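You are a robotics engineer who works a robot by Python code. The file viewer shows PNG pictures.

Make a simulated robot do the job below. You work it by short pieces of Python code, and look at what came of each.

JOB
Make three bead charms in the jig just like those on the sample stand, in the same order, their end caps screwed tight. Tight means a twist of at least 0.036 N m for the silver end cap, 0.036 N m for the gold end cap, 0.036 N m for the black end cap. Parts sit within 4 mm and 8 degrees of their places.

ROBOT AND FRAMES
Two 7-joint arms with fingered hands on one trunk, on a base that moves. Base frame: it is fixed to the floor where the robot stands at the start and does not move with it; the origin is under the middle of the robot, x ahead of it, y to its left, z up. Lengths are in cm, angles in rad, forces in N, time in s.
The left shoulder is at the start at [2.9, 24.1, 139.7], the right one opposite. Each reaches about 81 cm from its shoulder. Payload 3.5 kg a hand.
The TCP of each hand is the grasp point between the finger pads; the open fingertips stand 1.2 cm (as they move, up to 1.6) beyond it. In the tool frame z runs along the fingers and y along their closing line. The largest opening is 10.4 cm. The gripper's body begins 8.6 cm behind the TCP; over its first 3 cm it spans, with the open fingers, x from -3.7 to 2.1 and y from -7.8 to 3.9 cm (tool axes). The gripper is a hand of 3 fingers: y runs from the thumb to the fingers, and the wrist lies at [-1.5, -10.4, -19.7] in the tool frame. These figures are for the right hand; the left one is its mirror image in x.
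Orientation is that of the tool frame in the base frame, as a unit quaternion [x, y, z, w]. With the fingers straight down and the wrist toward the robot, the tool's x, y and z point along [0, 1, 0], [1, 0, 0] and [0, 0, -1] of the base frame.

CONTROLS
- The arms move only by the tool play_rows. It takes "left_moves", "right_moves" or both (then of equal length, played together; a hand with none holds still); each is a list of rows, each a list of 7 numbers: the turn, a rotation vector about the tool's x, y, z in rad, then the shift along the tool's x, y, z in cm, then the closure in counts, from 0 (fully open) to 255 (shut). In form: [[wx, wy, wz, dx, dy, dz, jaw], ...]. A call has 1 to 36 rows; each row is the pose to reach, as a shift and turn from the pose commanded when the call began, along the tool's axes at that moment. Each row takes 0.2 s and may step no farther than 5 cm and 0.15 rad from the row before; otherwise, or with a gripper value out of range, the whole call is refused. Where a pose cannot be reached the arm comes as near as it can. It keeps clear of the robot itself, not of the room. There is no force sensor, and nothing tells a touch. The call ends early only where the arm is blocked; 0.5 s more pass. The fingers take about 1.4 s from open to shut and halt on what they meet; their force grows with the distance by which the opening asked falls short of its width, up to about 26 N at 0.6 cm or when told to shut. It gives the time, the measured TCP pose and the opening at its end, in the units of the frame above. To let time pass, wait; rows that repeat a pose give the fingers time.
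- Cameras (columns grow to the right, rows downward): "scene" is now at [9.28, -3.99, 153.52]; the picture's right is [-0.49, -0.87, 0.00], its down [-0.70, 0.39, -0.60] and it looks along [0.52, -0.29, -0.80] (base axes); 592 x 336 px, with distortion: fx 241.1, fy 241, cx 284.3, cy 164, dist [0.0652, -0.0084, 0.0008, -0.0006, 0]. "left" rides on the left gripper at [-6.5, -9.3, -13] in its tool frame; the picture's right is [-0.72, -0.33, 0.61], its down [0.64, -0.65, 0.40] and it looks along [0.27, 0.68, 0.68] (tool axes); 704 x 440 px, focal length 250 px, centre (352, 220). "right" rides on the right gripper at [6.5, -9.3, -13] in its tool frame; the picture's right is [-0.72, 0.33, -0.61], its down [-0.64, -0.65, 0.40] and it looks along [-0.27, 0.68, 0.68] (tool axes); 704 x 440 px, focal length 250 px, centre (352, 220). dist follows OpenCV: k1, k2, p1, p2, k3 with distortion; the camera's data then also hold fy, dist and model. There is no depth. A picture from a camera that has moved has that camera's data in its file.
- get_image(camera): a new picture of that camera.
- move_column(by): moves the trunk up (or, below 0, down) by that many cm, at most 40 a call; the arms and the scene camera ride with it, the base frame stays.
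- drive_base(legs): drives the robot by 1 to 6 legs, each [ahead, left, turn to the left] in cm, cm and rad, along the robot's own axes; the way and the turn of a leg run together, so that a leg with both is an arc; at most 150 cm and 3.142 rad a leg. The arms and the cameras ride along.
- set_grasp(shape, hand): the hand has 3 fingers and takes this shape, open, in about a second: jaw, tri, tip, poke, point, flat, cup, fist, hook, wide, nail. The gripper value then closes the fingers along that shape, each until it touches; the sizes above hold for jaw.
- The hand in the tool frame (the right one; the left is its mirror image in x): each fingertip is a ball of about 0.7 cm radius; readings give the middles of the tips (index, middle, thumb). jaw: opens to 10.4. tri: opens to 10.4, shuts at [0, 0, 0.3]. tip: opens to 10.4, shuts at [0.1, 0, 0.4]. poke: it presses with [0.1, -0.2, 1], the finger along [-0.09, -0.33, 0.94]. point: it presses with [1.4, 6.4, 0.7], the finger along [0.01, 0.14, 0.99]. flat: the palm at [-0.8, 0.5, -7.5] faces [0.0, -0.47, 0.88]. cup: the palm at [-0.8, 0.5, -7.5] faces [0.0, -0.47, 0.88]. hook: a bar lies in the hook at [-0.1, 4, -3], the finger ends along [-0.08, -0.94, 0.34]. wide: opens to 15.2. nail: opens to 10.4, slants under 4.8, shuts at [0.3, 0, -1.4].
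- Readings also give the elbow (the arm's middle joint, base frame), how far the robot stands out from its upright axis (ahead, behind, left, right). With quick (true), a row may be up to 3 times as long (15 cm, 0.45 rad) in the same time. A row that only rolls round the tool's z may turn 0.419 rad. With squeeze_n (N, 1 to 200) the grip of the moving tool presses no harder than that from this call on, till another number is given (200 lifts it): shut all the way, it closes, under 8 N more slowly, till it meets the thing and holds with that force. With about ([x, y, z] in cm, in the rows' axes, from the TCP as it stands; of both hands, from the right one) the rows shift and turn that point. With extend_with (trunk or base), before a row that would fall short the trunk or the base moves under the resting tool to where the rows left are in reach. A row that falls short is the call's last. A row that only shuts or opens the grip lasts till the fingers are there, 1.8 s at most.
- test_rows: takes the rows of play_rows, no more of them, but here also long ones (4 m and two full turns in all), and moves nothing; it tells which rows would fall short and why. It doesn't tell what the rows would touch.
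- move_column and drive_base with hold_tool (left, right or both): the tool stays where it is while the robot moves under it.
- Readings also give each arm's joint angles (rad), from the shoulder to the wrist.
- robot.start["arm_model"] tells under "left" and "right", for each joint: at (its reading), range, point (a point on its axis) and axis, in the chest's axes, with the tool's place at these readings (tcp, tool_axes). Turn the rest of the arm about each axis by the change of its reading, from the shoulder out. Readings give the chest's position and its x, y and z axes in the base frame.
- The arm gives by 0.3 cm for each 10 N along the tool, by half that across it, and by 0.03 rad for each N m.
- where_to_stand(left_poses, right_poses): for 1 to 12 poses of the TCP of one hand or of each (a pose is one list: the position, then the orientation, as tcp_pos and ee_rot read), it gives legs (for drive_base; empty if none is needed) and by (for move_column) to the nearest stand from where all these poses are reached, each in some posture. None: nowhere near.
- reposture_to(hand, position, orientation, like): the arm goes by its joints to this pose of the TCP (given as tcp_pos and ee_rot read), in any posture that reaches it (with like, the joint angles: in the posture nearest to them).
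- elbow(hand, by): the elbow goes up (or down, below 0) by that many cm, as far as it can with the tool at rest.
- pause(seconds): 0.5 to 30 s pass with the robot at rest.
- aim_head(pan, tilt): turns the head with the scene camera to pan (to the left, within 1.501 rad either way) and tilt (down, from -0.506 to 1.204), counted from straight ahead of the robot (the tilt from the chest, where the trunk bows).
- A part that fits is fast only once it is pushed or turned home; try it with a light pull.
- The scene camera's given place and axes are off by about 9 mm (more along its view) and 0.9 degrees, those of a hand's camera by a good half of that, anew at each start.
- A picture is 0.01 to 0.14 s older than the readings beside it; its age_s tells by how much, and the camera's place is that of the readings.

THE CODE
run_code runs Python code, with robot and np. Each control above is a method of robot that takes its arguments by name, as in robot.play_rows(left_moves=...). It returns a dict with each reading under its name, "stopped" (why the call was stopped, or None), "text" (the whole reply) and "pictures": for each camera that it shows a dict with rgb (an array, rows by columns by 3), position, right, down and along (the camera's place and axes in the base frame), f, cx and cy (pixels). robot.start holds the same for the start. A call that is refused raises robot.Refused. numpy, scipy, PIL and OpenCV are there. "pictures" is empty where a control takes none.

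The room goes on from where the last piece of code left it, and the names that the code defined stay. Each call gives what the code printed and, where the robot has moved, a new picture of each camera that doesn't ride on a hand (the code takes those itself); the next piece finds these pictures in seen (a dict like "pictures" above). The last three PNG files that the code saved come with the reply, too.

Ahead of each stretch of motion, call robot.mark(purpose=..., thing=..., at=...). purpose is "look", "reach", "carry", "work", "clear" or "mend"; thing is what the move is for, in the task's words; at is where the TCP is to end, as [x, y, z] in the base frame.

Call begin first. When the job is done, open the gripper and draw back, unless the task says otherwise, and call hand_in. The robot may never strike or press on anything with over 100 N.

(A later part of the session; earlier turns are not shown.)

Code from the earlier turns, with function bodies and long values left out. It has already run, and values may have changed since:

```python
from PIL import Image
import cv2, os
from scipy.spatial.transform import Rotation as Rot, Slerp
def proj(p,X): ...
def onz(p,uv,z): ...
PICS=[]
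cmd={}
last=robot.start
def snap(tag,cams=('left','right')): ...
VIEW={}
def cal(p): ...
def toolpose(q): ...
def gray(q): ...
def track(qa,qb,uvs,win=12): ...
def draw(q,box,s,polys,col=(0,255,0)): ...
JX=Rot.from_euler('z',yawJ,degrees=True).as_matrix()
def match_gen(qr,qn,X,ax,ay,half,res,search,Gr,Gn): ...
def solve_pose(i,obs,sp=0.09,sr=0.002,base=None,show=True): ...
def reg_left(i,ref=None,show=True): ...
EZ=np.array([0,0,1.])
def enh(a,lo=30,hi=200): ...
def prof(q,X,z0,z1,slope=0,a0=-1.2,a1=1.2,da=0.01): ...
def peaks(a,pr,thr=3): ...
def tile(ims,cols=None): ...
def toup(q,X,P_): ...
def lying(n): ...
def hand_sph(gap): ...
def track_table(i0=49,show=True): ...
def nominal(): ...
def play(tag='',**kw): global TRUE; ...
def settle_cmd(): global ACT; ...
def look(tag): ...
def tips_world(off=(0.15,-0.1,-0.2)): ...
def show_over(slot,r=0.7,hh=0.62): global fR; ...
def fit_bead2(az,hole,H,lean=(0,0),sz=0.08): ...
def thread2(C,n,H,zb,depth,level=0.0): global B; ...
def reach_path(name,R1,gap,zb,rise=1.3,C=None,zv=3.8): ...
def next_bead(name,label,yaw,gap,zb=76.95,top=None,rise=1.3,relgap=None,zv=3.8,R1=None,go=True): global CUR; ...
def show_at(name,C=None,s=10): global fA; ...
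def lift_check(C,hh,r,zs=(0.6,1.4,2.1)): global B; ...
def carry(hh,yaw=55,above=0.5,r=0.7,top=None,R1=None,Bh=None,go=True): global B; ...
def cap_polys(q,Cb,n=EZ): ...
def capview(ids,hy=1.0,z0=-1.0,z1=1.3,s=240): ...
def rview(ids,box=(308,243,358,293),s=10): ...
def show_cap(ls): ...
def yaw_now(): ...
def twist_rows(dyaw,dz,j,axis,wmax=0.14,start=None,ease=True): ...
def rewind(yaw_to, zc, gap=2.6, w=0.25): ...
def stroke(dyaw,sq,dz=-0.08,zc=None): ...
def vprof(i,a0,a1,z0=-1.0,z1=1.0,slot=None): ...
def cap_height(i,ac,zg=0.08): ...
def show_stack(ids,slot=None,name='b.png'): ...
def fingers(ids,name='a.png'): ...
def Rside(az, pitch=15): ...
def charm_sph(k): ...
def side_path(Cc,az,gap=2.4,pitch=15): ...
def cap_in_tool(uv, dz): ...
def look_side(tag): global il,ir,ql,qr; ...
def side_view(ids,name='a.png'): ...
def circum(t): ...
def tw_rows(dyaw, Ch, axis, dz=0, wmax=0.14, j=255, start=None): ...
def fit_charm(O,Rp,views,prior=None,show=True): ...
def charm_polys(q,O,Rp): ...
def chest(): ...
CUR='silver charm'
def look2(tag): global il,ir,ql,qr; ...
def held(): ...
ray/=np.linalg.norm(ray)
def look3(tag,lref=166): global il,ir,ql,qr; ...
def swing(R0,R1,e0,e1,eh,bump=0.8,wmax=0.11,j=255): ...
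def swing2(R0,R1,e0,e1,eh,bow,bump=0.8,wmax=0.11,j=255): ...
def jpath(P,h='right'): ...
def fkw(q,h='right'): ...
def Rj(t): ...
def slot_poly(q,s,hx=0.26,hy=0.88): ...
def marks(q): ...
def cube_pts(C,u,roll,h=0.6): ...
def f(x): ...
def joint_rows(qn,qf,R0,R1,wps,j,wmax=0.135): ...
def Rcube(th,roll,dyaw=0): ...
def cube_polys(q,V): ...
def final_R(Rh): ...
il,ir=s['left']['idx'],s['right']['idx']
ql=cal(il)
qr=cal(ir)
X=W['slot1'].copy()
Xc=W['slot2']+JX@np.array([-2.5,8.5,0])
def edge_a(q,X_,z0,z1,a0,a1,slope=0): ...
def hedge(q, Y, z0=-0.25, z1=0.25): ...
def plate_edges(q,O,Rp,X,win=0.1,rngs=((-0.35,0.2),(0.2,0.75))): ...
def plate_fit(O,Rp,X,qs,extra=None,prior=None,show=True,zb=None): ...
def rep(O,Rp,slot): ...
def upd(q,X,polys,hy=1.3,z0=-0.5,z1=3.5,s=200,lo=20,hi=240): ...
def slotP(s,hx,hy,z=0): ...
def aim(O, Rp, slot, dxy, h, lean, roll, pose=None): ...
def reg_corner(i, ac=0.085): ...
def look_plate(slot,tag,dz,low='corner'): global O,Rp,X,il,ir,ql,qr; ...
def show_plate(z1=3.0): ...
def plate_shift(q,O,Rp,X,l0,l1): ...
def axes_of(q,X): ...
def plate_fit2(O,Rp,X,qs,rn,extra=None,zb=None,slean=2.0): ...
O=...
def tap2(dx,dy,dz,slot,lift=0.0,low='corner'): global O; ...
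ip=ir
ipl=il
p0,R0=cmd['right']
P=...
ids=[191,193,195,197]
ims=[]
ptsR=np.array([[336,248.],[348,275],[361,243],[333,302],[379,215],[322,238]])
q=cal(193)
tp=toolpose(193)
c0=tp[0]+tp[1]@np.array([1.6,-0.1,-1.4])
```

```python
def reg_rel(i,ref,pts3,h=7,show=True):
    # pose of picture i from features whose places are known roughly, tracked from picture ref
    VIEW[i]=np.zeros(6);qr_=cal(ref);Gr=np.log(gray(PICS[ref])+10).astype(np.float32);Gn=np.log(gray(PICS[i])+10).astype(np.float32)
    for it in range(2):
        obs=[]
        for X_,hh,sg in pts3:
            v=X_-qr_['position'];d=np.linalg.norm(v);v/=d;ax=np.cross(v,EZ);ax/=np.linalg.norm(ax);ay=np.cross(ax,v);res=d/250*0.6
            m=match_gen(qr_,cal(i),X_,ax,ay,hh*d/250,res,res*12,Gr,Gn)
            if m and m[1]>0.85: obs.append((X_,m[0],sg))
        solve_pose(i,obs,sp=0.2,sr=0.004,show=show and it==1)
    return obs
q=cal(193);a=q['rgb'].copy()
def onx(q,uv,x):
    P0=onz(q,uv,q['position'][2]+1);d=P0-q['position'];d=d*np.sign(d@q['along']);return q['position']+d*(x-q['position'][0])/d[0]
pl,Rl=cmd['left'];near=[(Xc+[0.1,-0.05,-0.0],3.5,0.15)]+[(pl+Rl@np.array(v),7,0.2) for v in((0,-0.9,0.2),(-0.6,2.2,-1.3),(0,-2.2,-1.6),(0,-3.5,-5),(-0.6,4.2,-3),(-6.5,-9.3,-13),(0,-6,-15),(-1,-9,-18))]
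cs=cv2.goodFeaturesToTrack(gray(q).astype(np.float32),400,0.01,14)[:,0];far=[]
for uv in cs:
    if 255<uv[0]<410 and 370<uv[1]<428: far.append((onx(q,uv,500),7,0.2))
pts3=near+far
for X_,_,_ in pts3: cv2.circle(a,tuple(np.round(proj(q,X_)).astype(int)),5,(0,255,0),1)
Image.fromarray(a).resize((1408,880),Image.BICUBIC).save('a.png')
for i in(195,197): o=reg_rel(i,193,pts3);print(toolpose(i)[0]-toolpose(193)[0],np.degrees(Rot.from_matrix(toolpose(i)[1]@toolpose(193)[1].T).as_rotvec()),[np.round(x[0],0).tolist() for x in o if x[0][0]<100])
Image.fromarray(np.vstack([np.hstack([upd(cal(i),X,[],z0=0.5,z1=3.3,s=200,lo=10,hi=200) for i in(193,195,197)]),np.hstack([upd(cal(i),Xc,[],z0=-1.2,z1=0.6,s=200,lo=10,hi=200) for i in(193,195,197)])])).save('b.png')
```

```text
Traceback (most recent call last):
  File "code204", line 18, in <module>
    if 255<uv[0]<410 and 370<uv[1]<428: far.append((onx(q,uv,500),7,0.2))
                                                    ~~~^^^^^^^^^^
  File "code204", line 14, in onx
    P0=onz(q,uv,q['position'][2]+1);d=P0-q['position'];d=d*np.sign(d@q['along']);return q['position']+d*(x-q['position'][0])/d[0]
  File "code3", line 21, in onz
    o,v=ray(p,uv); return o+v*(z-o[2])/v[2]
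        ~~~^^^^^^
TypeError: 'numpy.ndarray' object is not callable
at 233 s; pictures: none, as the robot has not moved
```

```python
import linecache, ast
defs={}
for k in range(0,260):
    src=''.join(linecache.getlines(f'code{k}'))
    if not src: continue
    try: tr=ast.parse(src)
    except Exception: continue
    for nd in tr.body:
        if isinstance(nd,ast.FunctionDef): defs[nd.name]=ast.get_source_segment(src,nd)
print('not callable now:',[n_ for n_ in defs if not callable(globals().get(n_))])
exec(defs['ray'],globals());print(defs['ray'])
def onx(q,uv,x): o,v=ray(q,uv);return o+v*(x-o[0])/v[0]
q=cal(193);a=q['rgb'].copy();far=[(onx(q,uv,500),7,0.2) for uv in cs if 255<uv[0]<410 and 370<uv[1]<428]
pts3=near+far
for X_,_,_ in pts3: cv2.circle(a,tuple(int(v) for v in np.round(proj(q,X_))),5,(0,255,0),1)
Image.fromarray(a).resize((1408,880),Image.BICUBIC).save('a.png')
for i in(195,197): o=reg_rel(i,193,pts3);print(toolpose(i)[0]-toolpose(193)[0],np.degrees(Rot.from_matrix(toolpose(i)[1]@toolpose(193)[1].T).as_rotvec()),[np.round(x[0],0).tolist() for x in o if x[0][0]<100])
Image.fromarray(np.vstack([np.hstack([upd(cal(i),X,[],z0=0.5,z1=3.3,s=200,lo=10,hi=200) for i in(193,195,197)]),np.hstack([upd(cal(i),Xc,[],z0=-1.2,z1=0.6,s=200,lo=10,hi=200) for i in(193,195,197)])])).save('b.png')
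```

```text
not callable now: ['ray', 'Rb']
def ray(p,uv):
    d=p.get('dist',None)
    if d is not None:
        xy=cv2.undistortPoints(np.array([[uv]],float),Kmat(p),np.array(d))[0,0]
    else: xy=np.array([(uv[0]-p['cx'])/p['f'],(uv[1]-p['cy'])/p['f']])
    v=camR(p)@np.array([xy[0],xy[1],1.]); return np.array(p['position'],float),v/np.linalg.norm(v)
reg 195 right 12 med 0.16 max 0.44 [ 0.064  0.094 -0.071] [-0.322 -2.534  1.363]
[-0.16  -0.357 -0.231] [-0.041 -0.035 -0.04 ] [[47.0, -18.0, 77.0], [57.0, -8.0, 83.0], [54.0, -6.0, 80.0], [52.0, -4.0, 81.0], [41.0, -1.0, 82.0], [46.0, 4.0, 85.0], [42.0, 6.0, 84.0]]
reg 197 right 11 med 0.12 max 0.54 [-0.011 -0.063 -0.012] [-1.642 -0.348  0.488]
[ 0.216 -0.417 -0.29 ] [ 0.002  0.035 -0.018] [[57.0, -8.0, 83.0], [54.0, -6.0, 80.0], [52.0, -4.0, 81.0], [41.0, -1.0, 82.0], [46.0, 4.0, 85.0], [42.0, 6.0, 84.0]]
at 233 s; pictures: a.png, b.png
```

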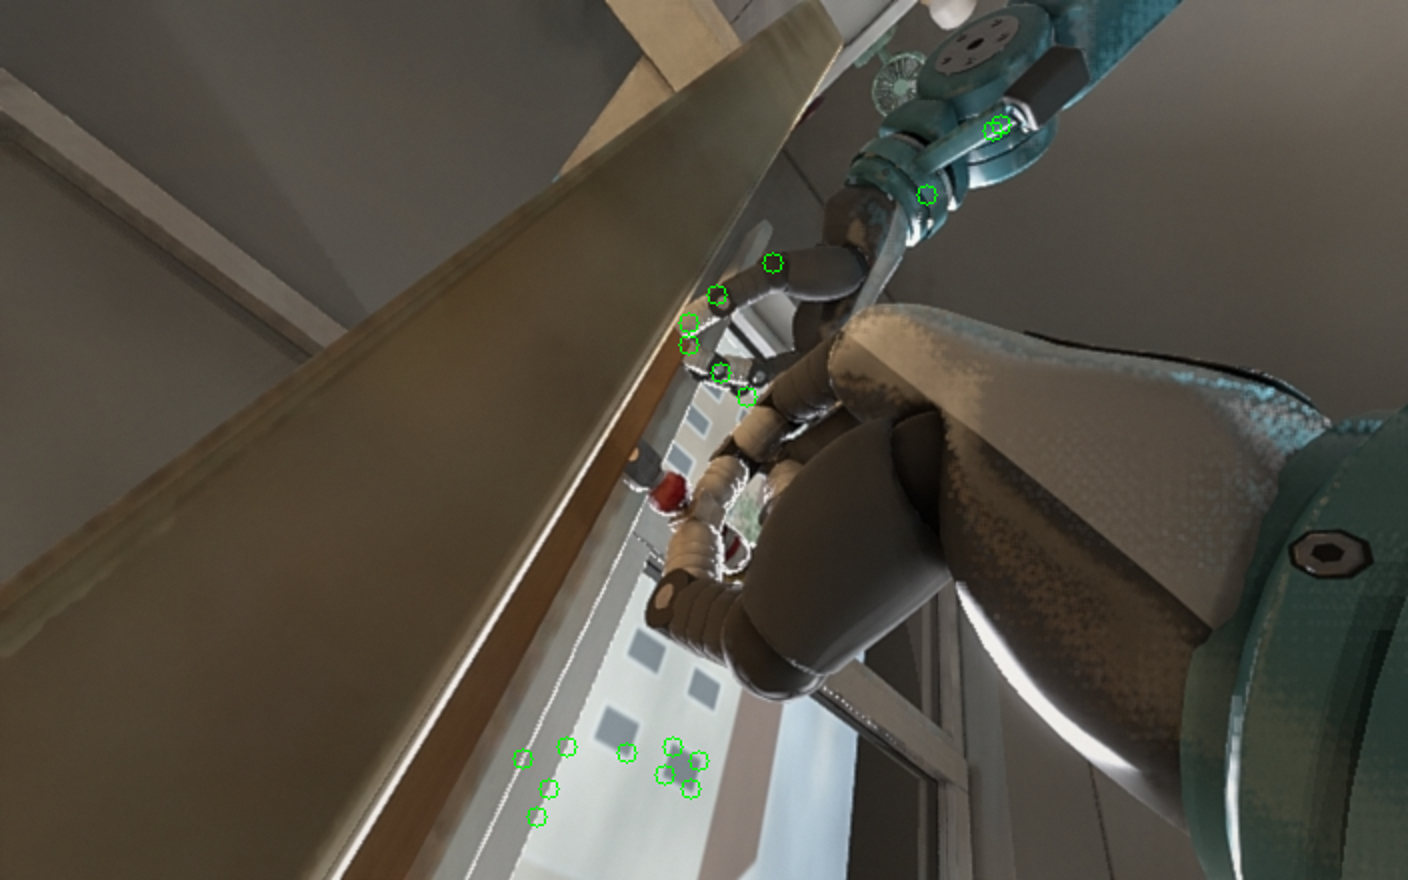

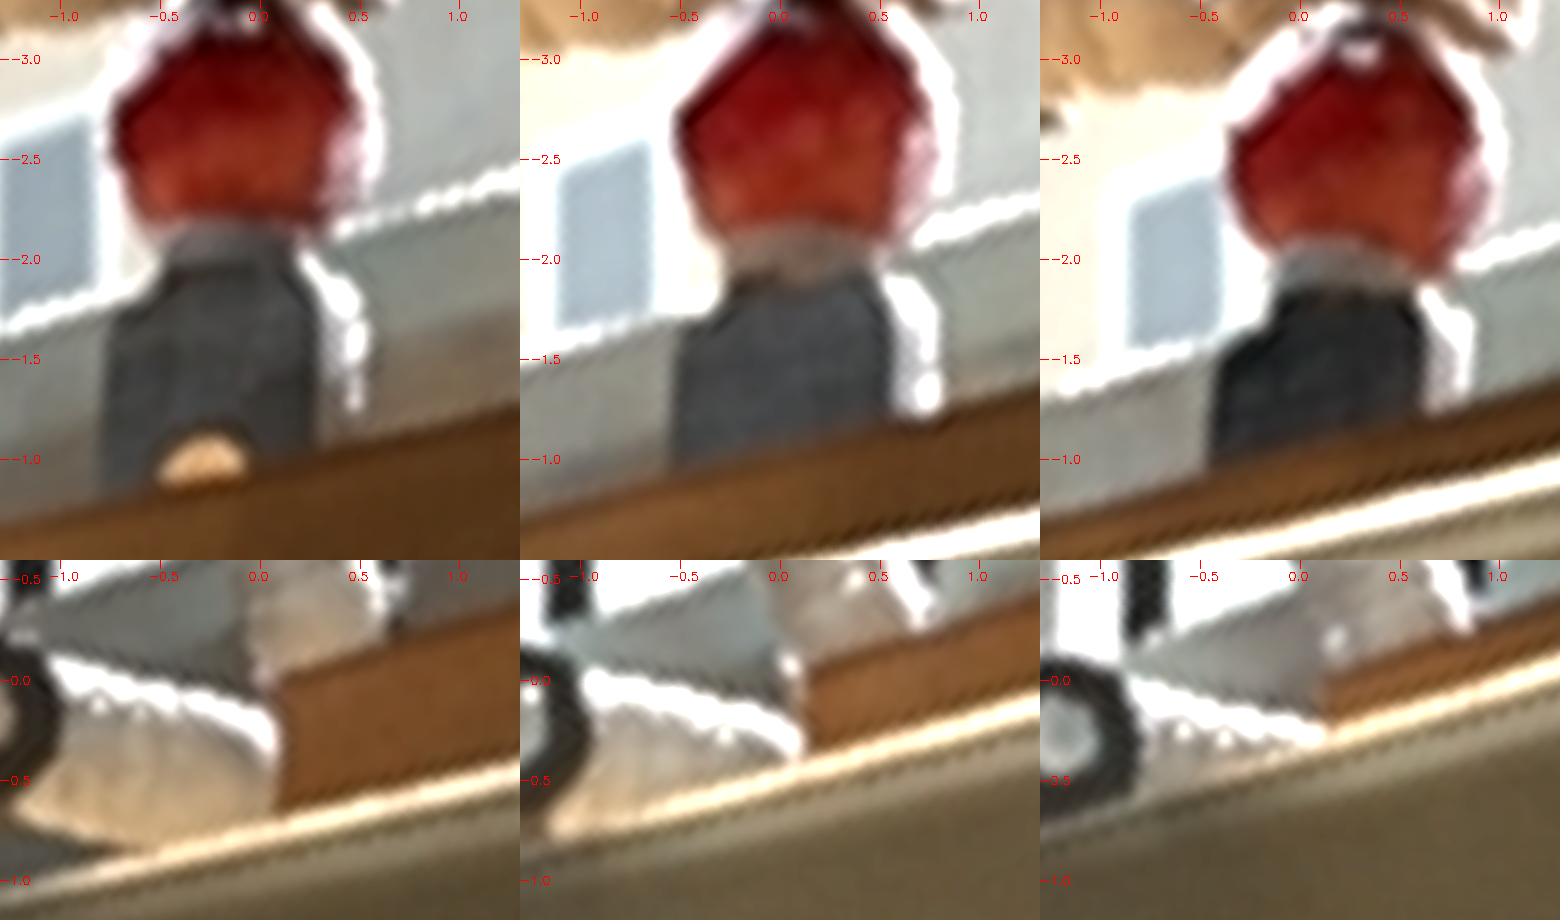

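```python
ip=ir;ipl=il;p0,R0=cmd['right']
P=[(p0+JX@np.array([dx,dy,dz]),R0,255) for dx,dy,dz in((0,0.1,0),(0,0.23,0),(0,0.36,-0.02),(0,0.48,-0.05),(0,0.58,-0.08))]
robot.mark(purpose='mend',thing=CUR,at=[float(v) for v in P[-1][0]]);play('sweep',right=P)
def look_rel(tag,ref=193):
    global ql,qr,il,ir
    s=snap(tag);il,ir=s['left']['idx'],s['right']['idx'];reg_left(il);reg_rel(ir,ref,pts3);ql,qr=cal(il),cal(ir);print(il,ir,last['right_fingertips'],'hand moved',JX.T@(toolpose(ir)[0]-toolpose(ip)[0]))
    Image.fromarray(np.hstack([upd(cal(i),X,[],z1=3.0,s=180) for i in(ipl,il,ip,ir)])).save('b.png')
    Image.fromarray(np.hstack([upd(cal(i),X,[],z1=9.7,s=95) for i in(ipl,il,ip,ir)])).save('a.png')
look_rel('sweep')
```

```text
sweep right t 234.8 pos [ 50.79 -21.3   81.36] err [ 0.1   -0.002  0.148] roterr [0.001 0.    0.   ] gap 0.68 q [1.107, 0.733, -2.114, 1.988, -1.314, -1.285, 0.583]
reg 198 left 20 med 0.09 max 1.13 [ 0.02  -0.007  0.005] [-0.074 -0.182 -0.144]
reg 199 right 9 med 0.07 max 0.73 [-0.033  0.013  0.124] [-0.282 -3.093 -0.112]
198 199 [[0.4, 0.82, -1.46], [-0.88, -0.27, -5.89], [0.24, -1.34, -1.55]] hand moved [0.103 0.685 0.008]
at 235 s; pictures: scene, b.png, a.png
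```

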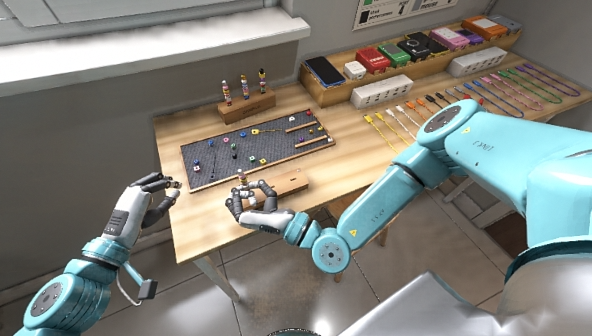

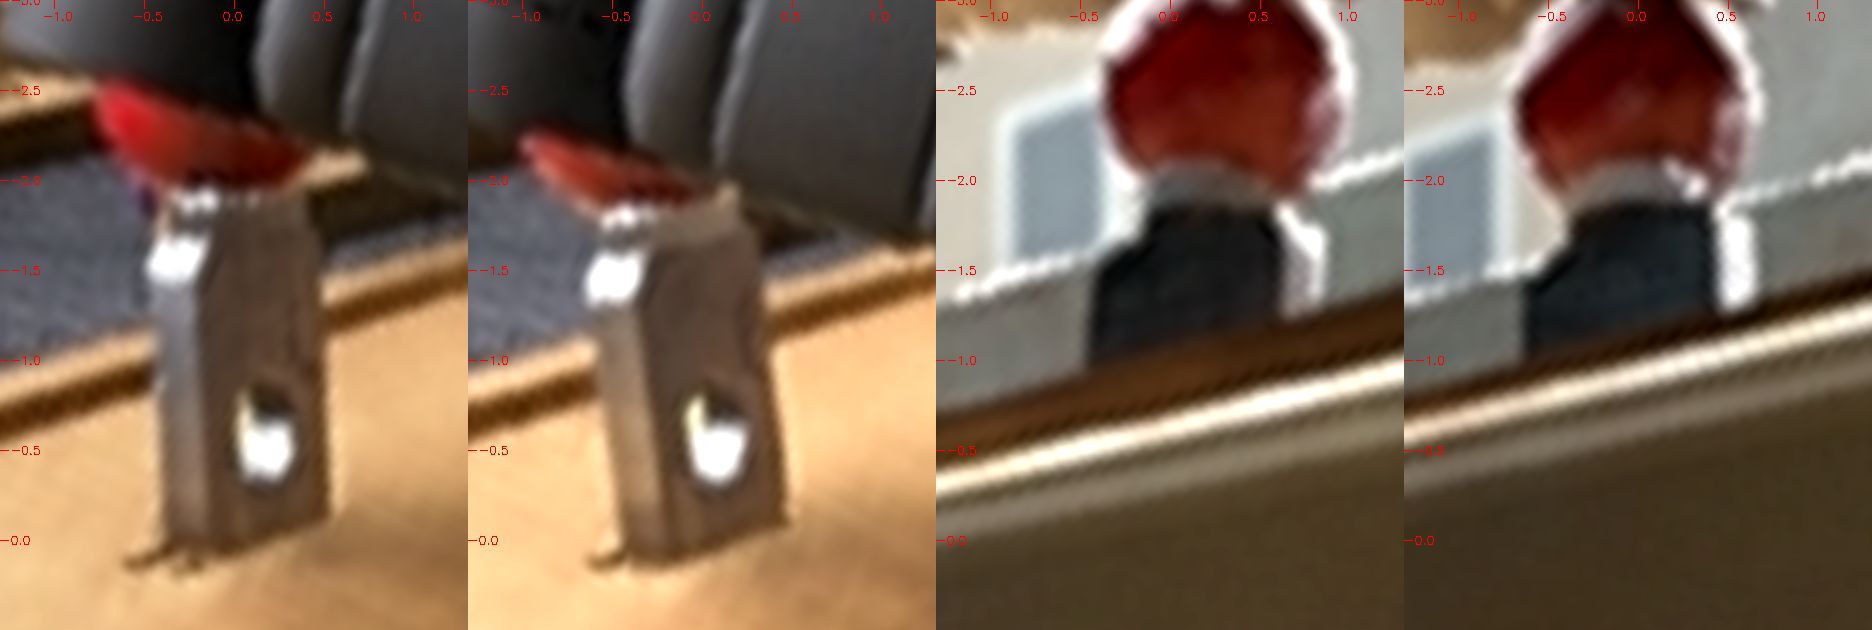

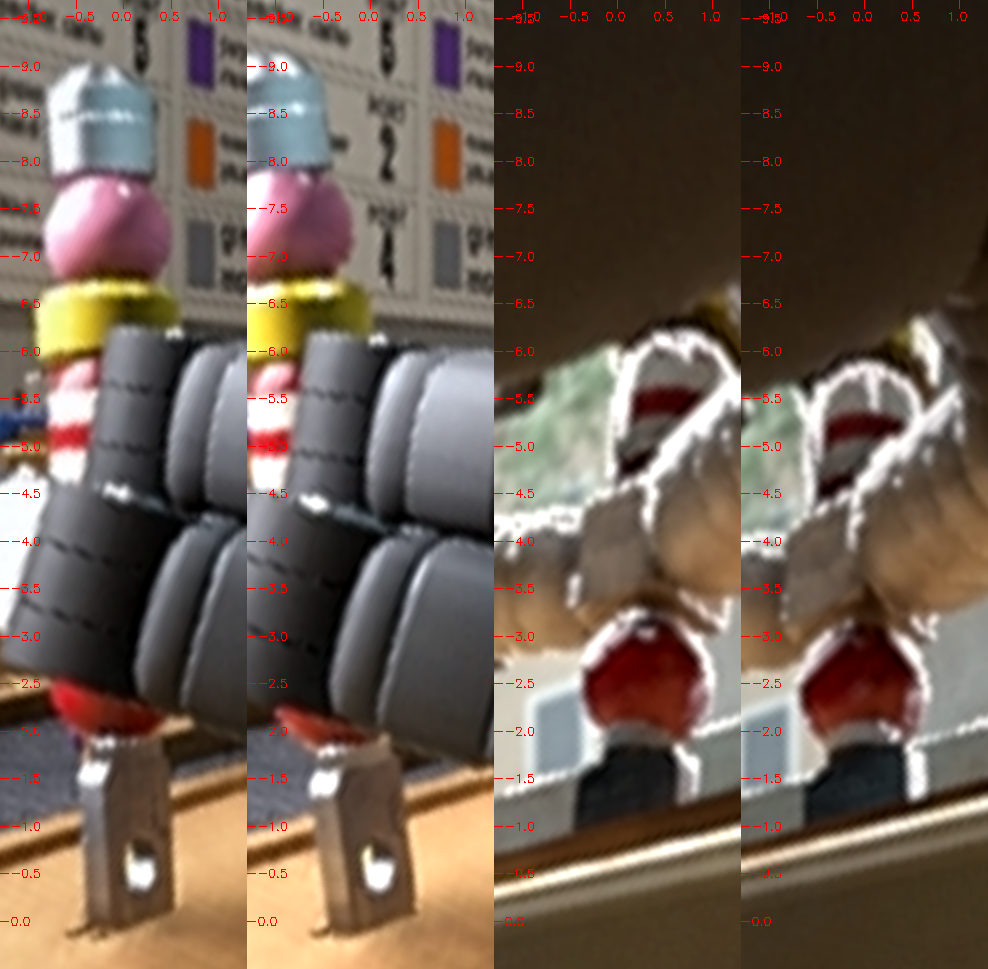

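```python
ip=ir;ipl=il;p0,R0=cmd['right']
P=[(p0+JX@np.array([dx,dy,dz]),R0,255) for dx,dy,dz in((0,0,-0.08),(-0.04,-0.03,-0.17),(-0.1,-0.08,-0.26),(-0.15,-0.12,-0.3))]
robot.mark(purpose='mend',thing=CUR,at=[float(v) for v in P[-1][0]]);play('enter',right=P);look_rel('enter')
```

```text
enter right t 235.9 pos [ 50.75 -21.26  81.28] err [0.221 0.142 0.368] roterr [ 0.001 -0.003  0.   ] gap 0.69 q [1.101, 0.731, -2.114, 1.983, -1.321, -1.286, 0.588]
reg 200 left 20 med 0.15 max 0.79 [ 0.017 -0.012 -0.008] [-0.129 -0.236  0.129]
reg 201 right 9 med 0.05 max 1.12 [ 0.076 -0.006 -0.091] [-0.292 -1.537  1.804]
200 201 [[0.39, 0.93, -1.32], [-0.88, -0.27, -5.89], [0.24, -1.34, -1.55]] hand moved [-0.029 -0.091 -0.206]
at 236 s; pictures: scene, b.png, a.png
```

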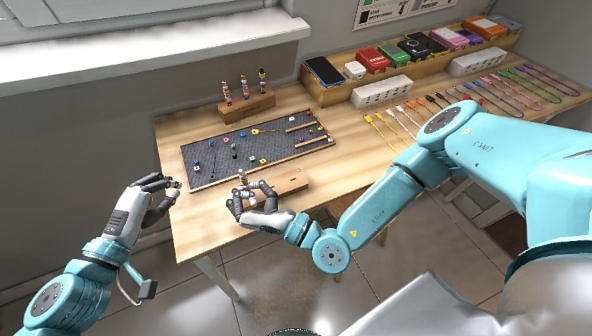

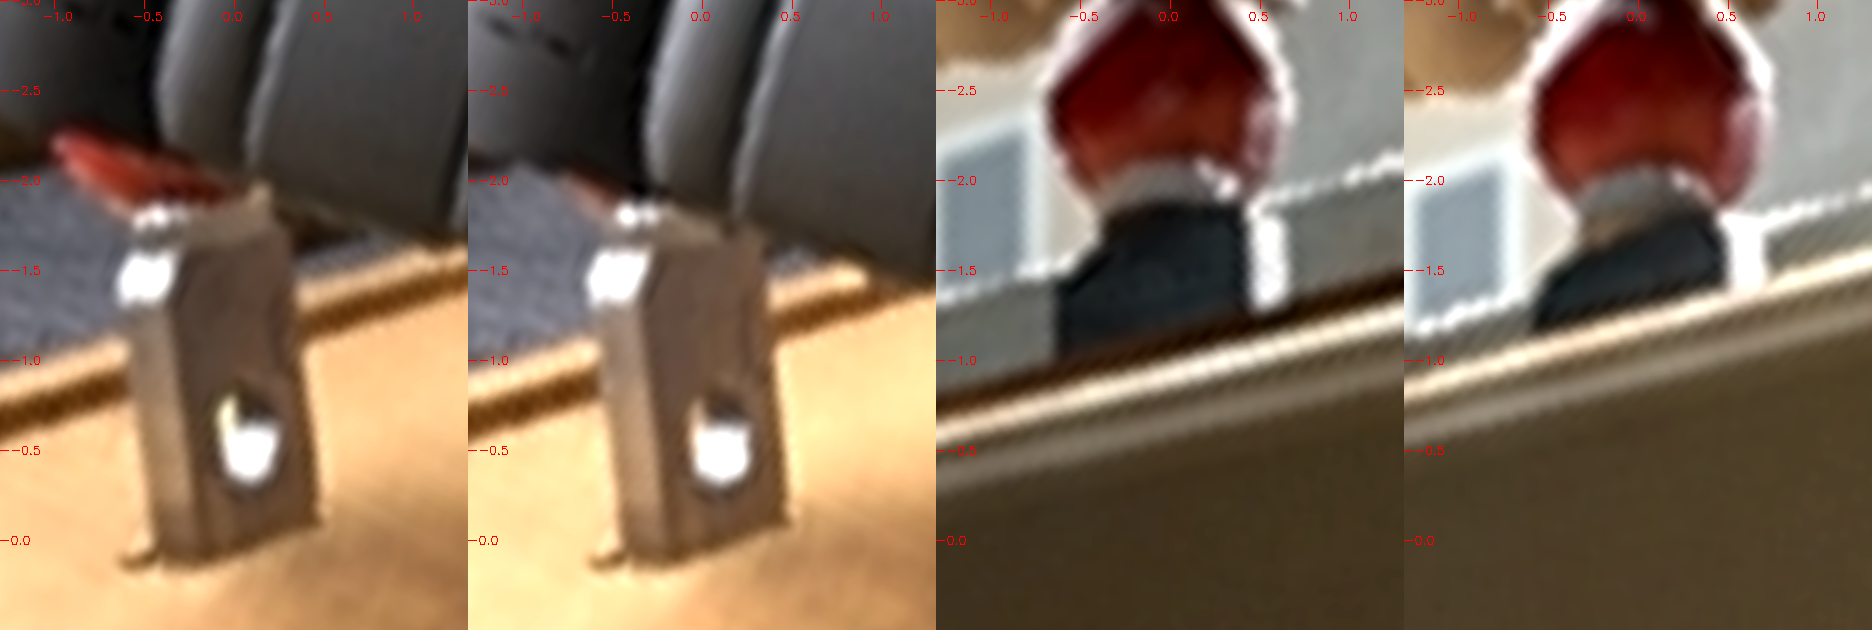

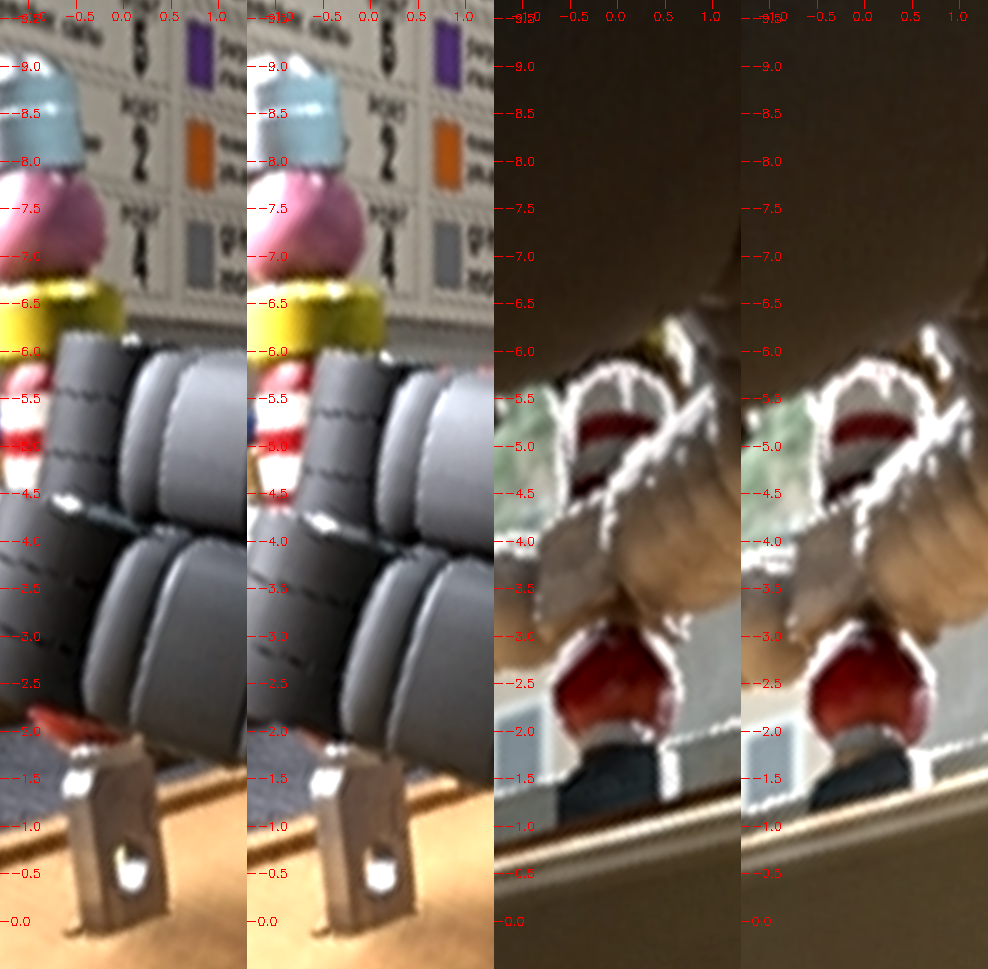

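```python
ids=[193,197,199,201]
Image.fromarray(tile([enh(draw(PICS[i],(305,215,380,290),11,[]),0,220) for i in ids],2)).save('a.png')
for i in ids[1:]:
    t=track(PICS[193],PICS[i],ptsR,7);print(i,t.round(2).tolist())
Image.fromarray(tile([upd(cal(i),X,[slotP('slot1',.25,.8)] if k==3 else [],hy=0.9,z0=-0.4,z1=0.8,s=500,lo=40,hi=255) for k,i in enumerate((196,198,200,200))],2)).save('b.png')
for i in(192,194,196,198,200): print(i,[peaks(*prof(cal(i),X,z0,z1,sl,-0.8,0.8),thr=14) for z0,z1,sl in((0.1,0.3,{198:-0.12,200:-0.1,196:-0.04}.get(i,0.02)),(0.95,1.25,{198:-0.12,200:-0.1,196:-0.04}.get(i,0.02)))])
```

```text
197 [[1.77, 0.58, 0.9], [0.33, 0.21, 0.98], [0.24, -0.34, 0.96], [0.17, 0.26, 0.99], [0.11, -0.05, 1.0], [2.74, -0.17, 0.96]]
199 [[2.14, 3.82, 0.91], [0.61, 1.4, 0.98], [0.15, -0.06, 0.99], [1.26, 1.52, 1.0], [0.22, -0.09, 1.0], [nan, nan, 0.0]]
201 [[3.59, 5.56, 0.92], [0.92, 1.53, 0.98], [0.15, -0.02, 0.98], [1.48, 1.92, 0.99], [0.35, 0.03, 1.0], [3.74, 7.28, 0.7]]
192 [[(-0.6, 95), (-0.34, 40), (0.32, 81)], [(-0.54, 21), (-0.33, 49), (0.36, 44)]]
194 [[(-0.36, 88), (-0.1, 37), (0.56, 75), (0.63, 29)], [(-0.36, 24), (-0.29, 21), (-0.09, 49), (0.59, 74)]]
196 [[(-0.41, 78), (-0.16, 37), (0.53, 89), (0.61, 27)], [(-0.42, 15), (-0.21, 47), (0.51, 52)]]
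198 [[(-0.48, 79), (-0.23, 45), (-0.14, 18), (-0.03, 14), (0.47, 86), (0.55, 15)], [(-0.61, 33), (-0.34, 45), (0.38, 49)]]
200 [[(-0.47, 87), (-0.23, 52), (0.47, 98), (0.55, 21)], [(-0.56, 29), (-0.33, 49), (0.28, 16), (0.4, 62)]]
at 236 s; pictures: a.png, b.png
```

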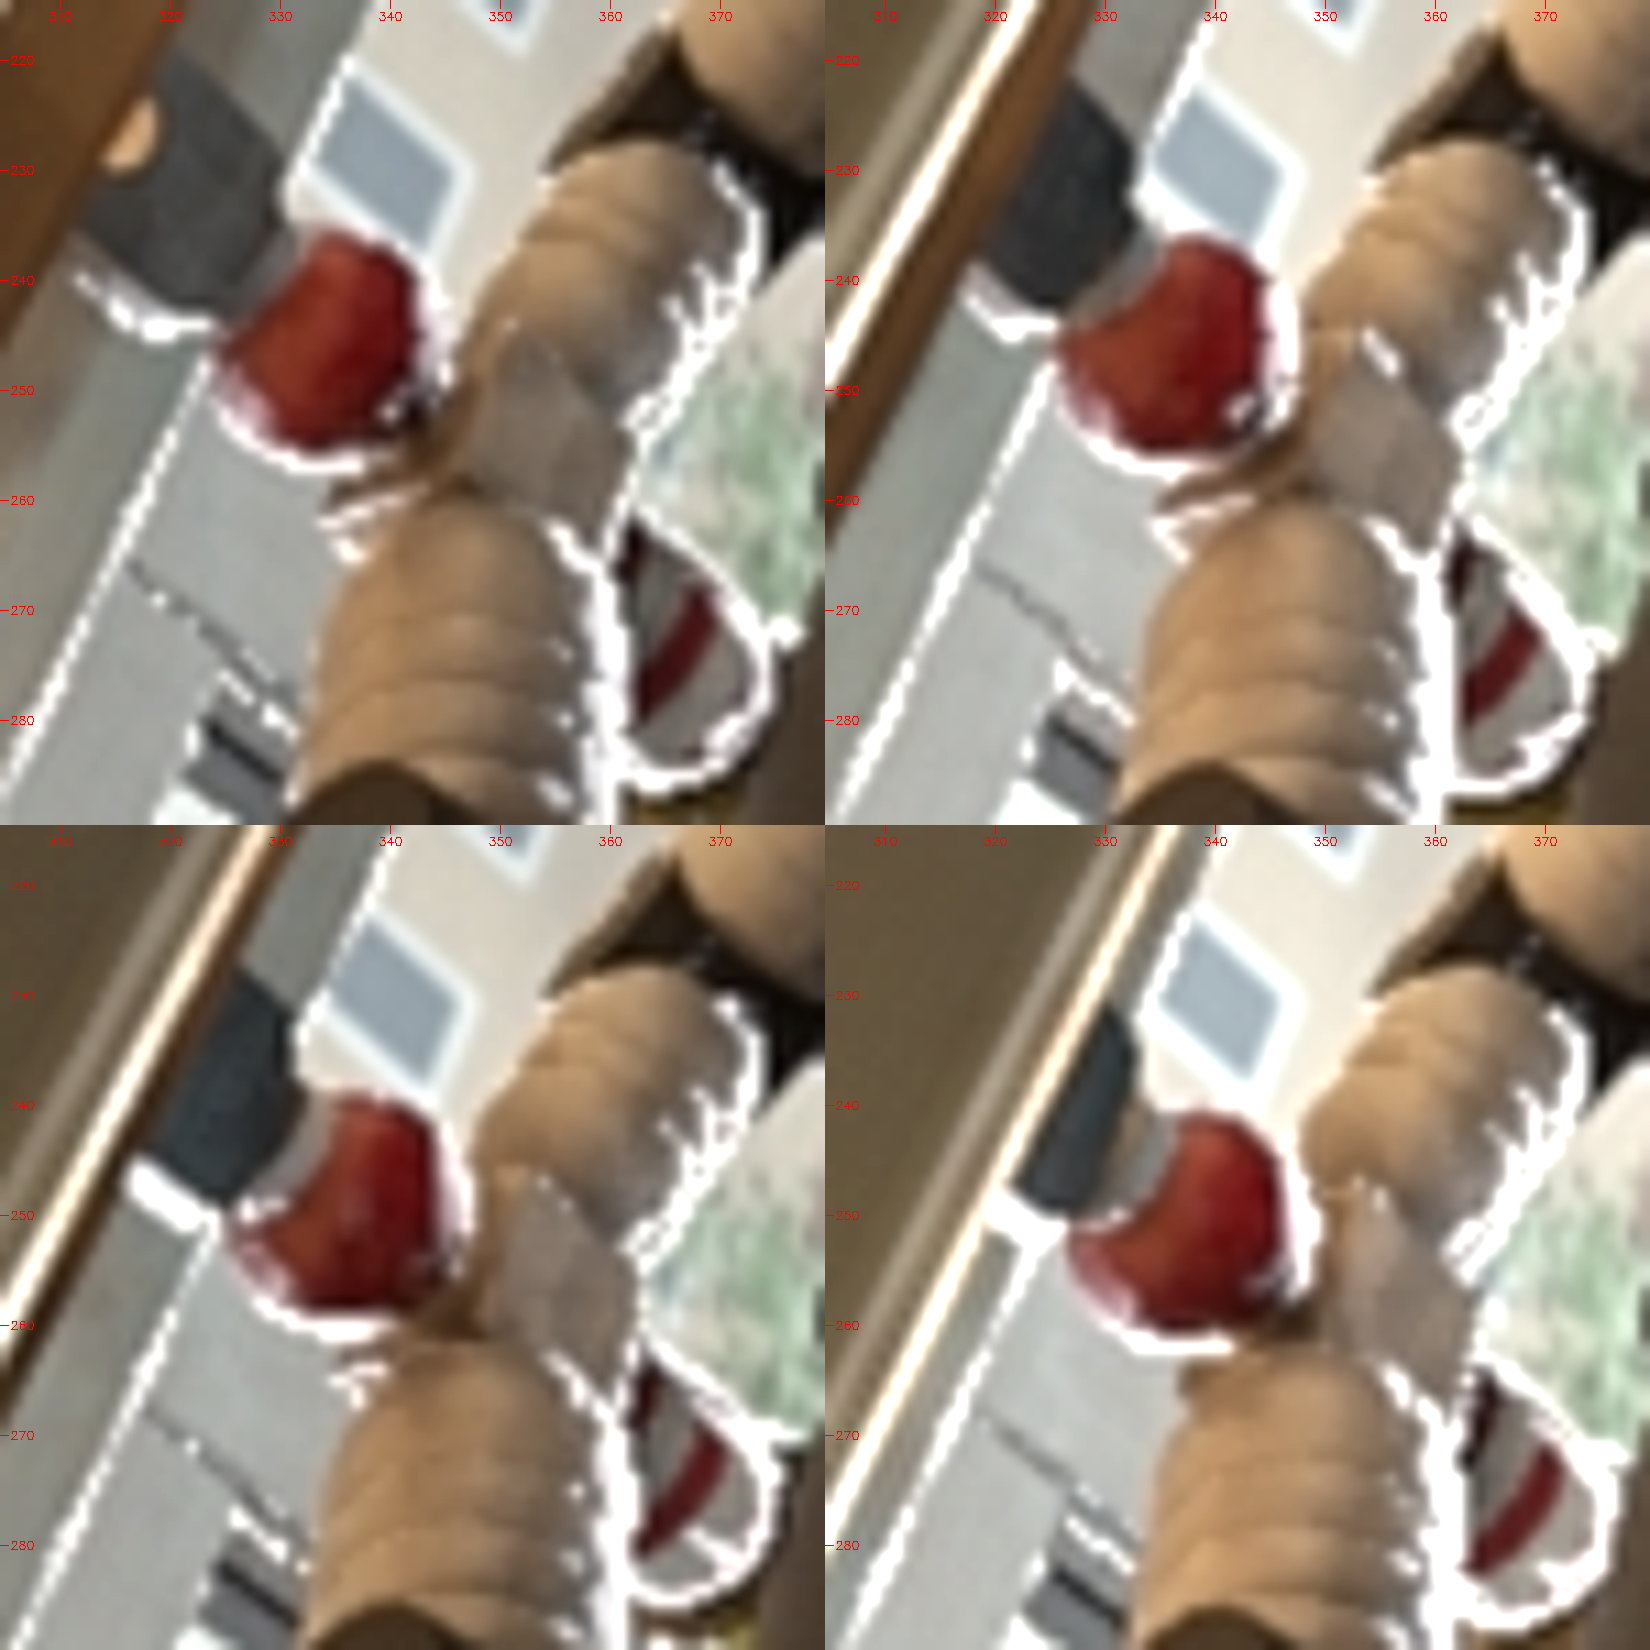

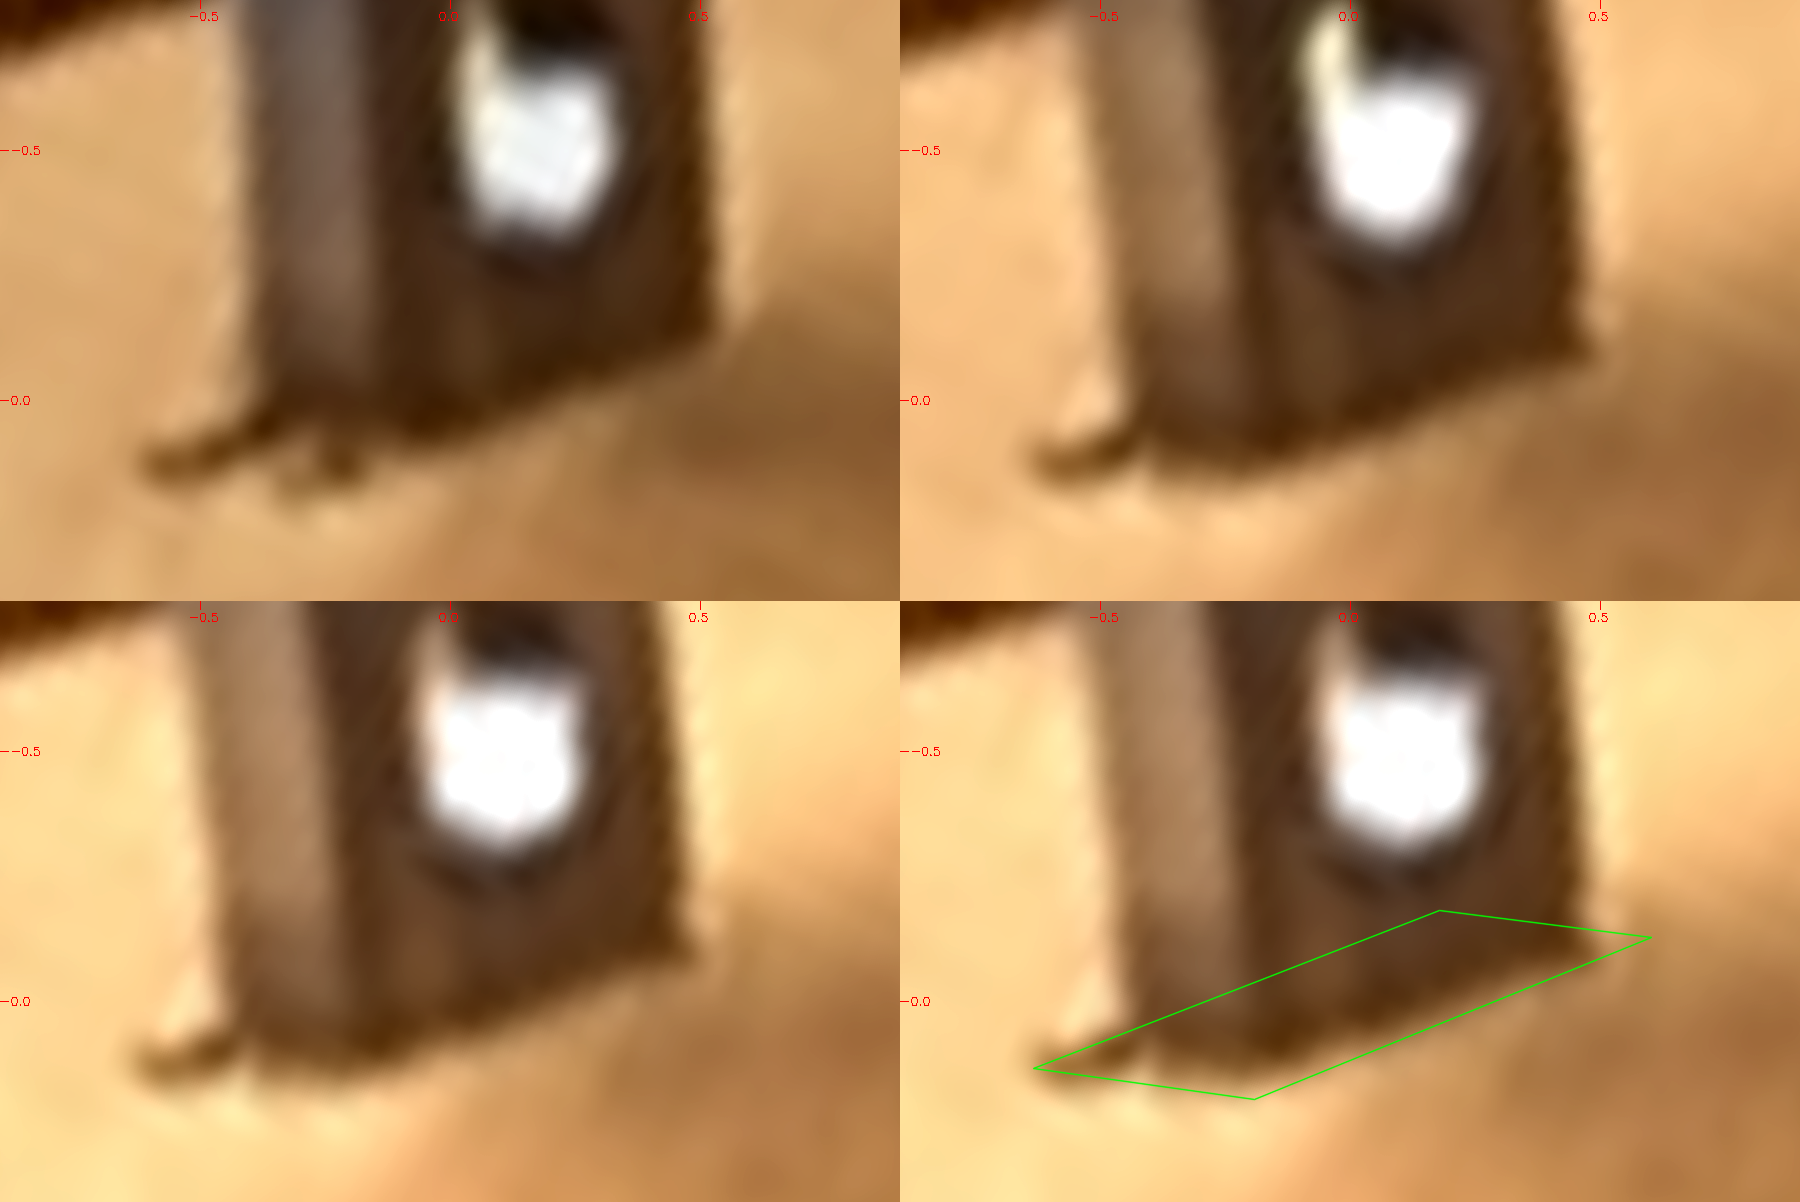

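```python
ip=ir;ipl=il;p0,R0=cmd['right']
P=[(p0+JX@np.array([dx,dy,dz]),R0,255) for dx,dy,dz in((0.02,0.02,0.12),(0.07,0.06,0.21),(0.15,0.12,0.26),(0.23,0.18,0.30),(0.30,0.23,0.32))]
robot.mark(purpose='mend',thing=CUR,at=[float(v) for v in P[-1][0]]);play('sweep',right=P);look_rel('sweep')
print(track(PICS[ip],PICS[ir],np.array([[339,252.],[348,275],[361,243]]),7).round(2).tolist())
print([peaks(*prof(ql,X,z0,z1,-0.12,-0.9,0.8),thr=14) for z0,z1 in((0.1,0.3),(0.95,1.25))],track(PICS[ipl],PICS[il],np.array([proj(ql,X+[0,0,0.6])]),5))
```

```text
sweep right t 237.3 pos [ 50.7  -21.23  81.42] err [-0.151 -0.027  0.188] roterr [0.002 0.003 0.   ] gap 0.68 q [1.105, 0.73, -2.108, 1.984, -1.314, -1.279, 0.585]
reg 202 left 20 med 0.07 max 1.16 [ 0.003 -0.     0.008] [-0.059 -0.004 -0.226]
reg 203 right 8 med 0.05 max 0.94 [ 0.097  0.079 -0.153] [ 0.19  -3.271 -1.946]
202 203 [[0.33, 0.89, -1.44], [-0.88, -0.27, -5.89], [0.32, -1.2, -1.47]] hand moved [0.084 0.135 0.148]
[[-0.72, -1.32, 0.97], [-0.65, -0.69, 0.96], [-0.01, -0.06, 1.0]]
[[(-0.6, 71), (-0.35, 56), (-0.15, 21), (0.07, 19), (0.37, 92)], [(-0.71, 38), (-0.48, 46), (0.26, 45)]] [[-1.614  1.39   0.993]]
at 237 s; pictures: scene, b.png, a.png
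```

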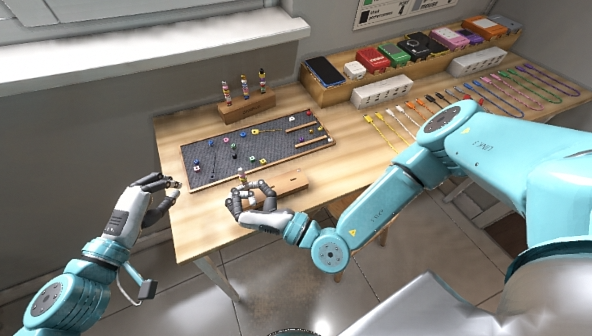

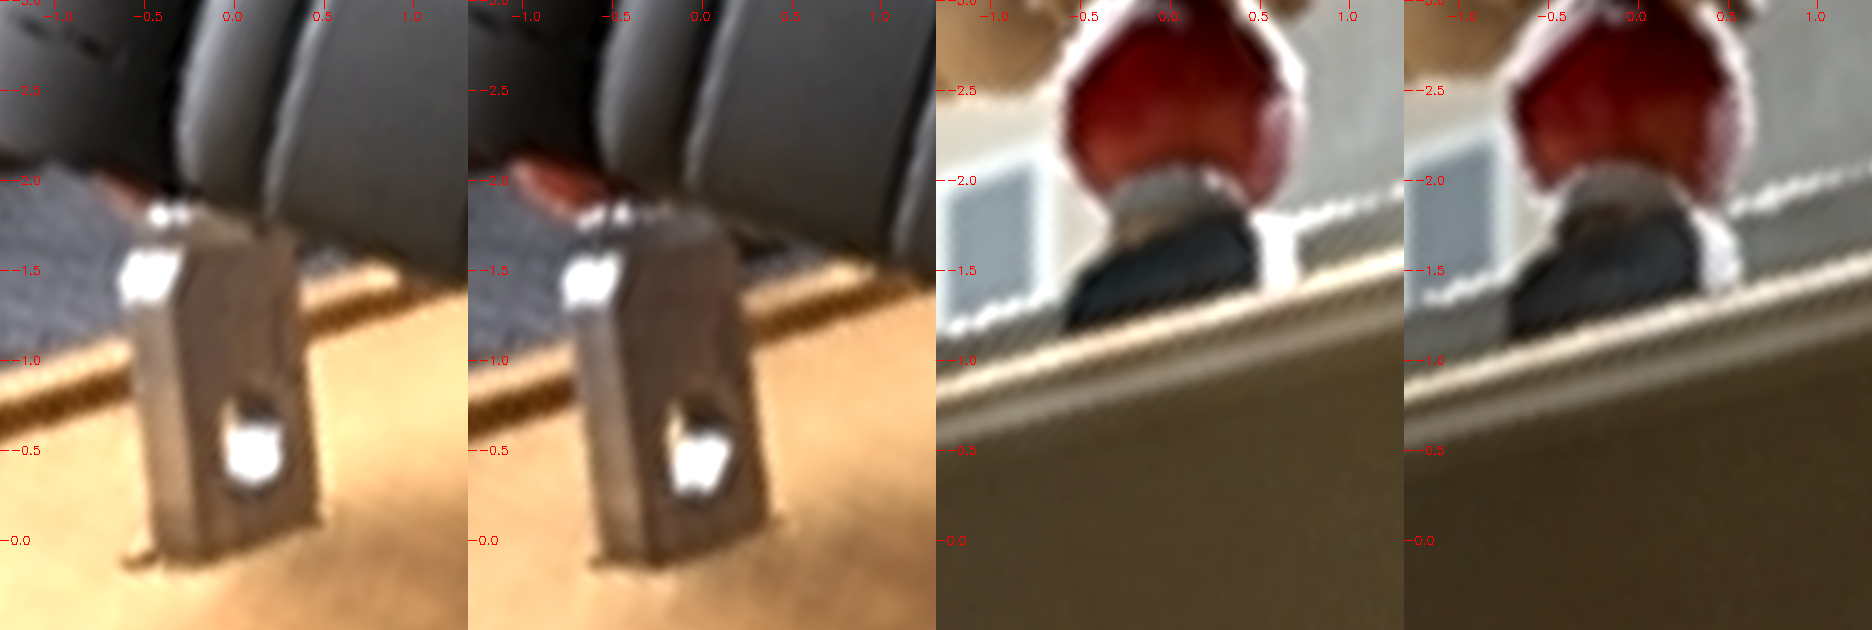

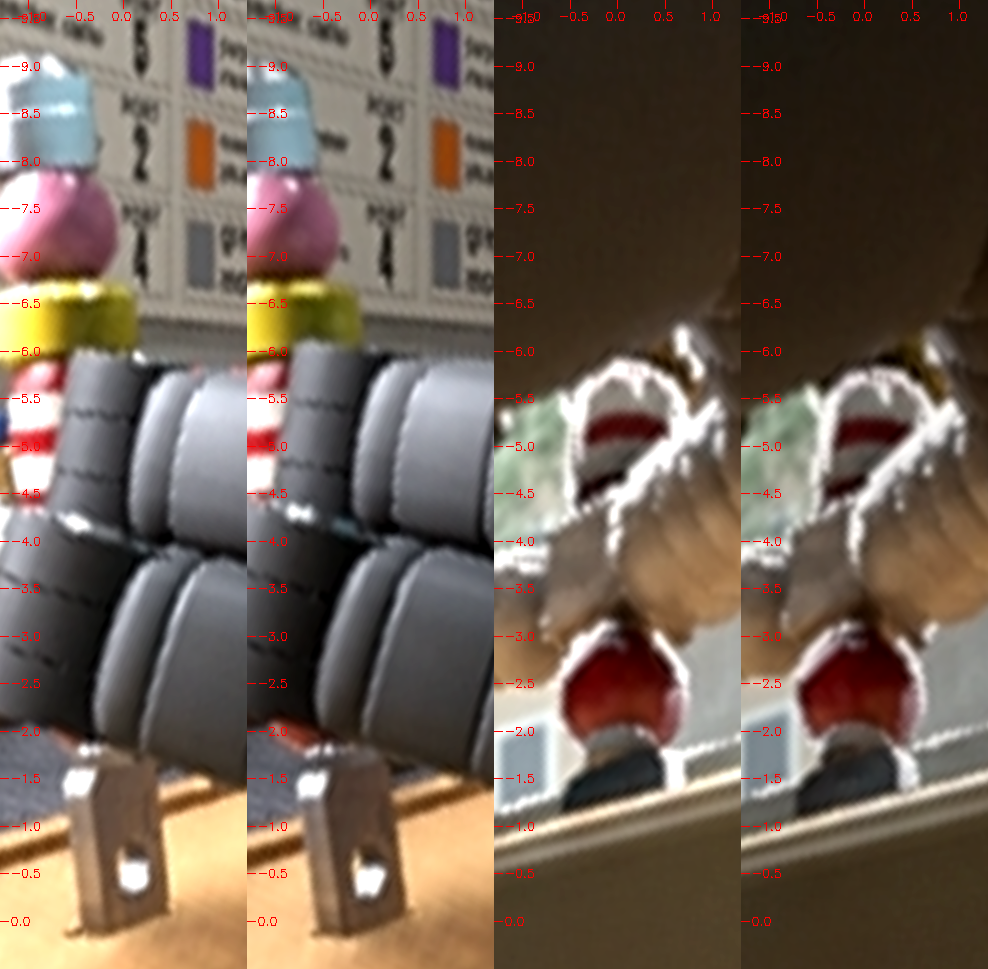

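```python
ip=ir;ipl=il;p0,R0=cmd['right']
P=[(p0+JX@np.array([dx,dy,dz]),R0,255) for dx,dy,dz in((0.01,-0.05,0.05),(0.03,-0.17,0.09),(0.05,-0.3,0.11),(0.06,-0.38,0.12))]
robot.mark(purpose='mend',thing=CUR,at=[float(v) for v in P[-1][0]]);play('ease',right=P);look_rel('ease')
def state(sl=-0.1):
    print('in hand px: red, thumb, index',track(PICS[ip],PICS[ir],np.array([[338,250.],[348,275],[361,243]]),7).round(2).tolist())
    print([peaks(*prof(ql,X,z0,z1,sl,-0.9,0.8),thr=14) for z0,z1 in((0.1,0.3),(0.95,1.25))])
    for z_ in(0.6,1.6,8.3):
        u0=proj(cal(ipl),X+[0,0,z_]+axes_of(ql,X)*(z_*sl));t=track(PICS[ipl],PICS[il],np.array([u0]),6)[0]
        if t[2]>0: o,v=ray(ql,u0+t[:2]);print('left, z',z_,'moved a,z',(toup(ql,X,o+v*20)-toup(cal(ipl),X,X+[0,0,z_]+axes_of(ql,X)*(z_*sl))).round(3),round(t[2],2))
state()
```

```text
ease right t 238.3 pos [ 51.03 -21.53  81.39] err [0.157 0.057 0.038] roterr [ 0.004 -0.     0.001] gap 0.69 q [1.108, 0.74, -2.108, 1.988, -1.318, -1.276, 0.59]
reg 204 left 20 med 0.08 max 0.79 [ 0.001 -0.003 -0.004] [-0.111 -0.12   0.057]
reg 205 right 9 med 0.06 max 0.91 [0.037 0.075 0.006] [ 1.675 -1.495 -1.366]
204 205 [[0.33, 0.89, -1.44], [-0.88, -0.27, -5.89], [0.32, -1.2, -1.47]] hand moved [ 0.108 -0.264  0.06 ]
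in hand px: red, thumb, index [[-0.25, -1.63, 0.83], [-1.02, -0.43, 0.92], [0.19, -0.32, 0.99]]
[[(-0.68, 79), (-0.42, 49), (0.27, 95), (0.43, 14)], [(-0.76, 31), (-0.52, 49), (0.19, 32)]]
left, z 0.6 moved a,z [[-0.078  0.041]] 0.98
left, z 1.6 moved a,z [[-0.048  0.077]] 0.93
at 238 s; pictures: scene, b.png, a.png
```

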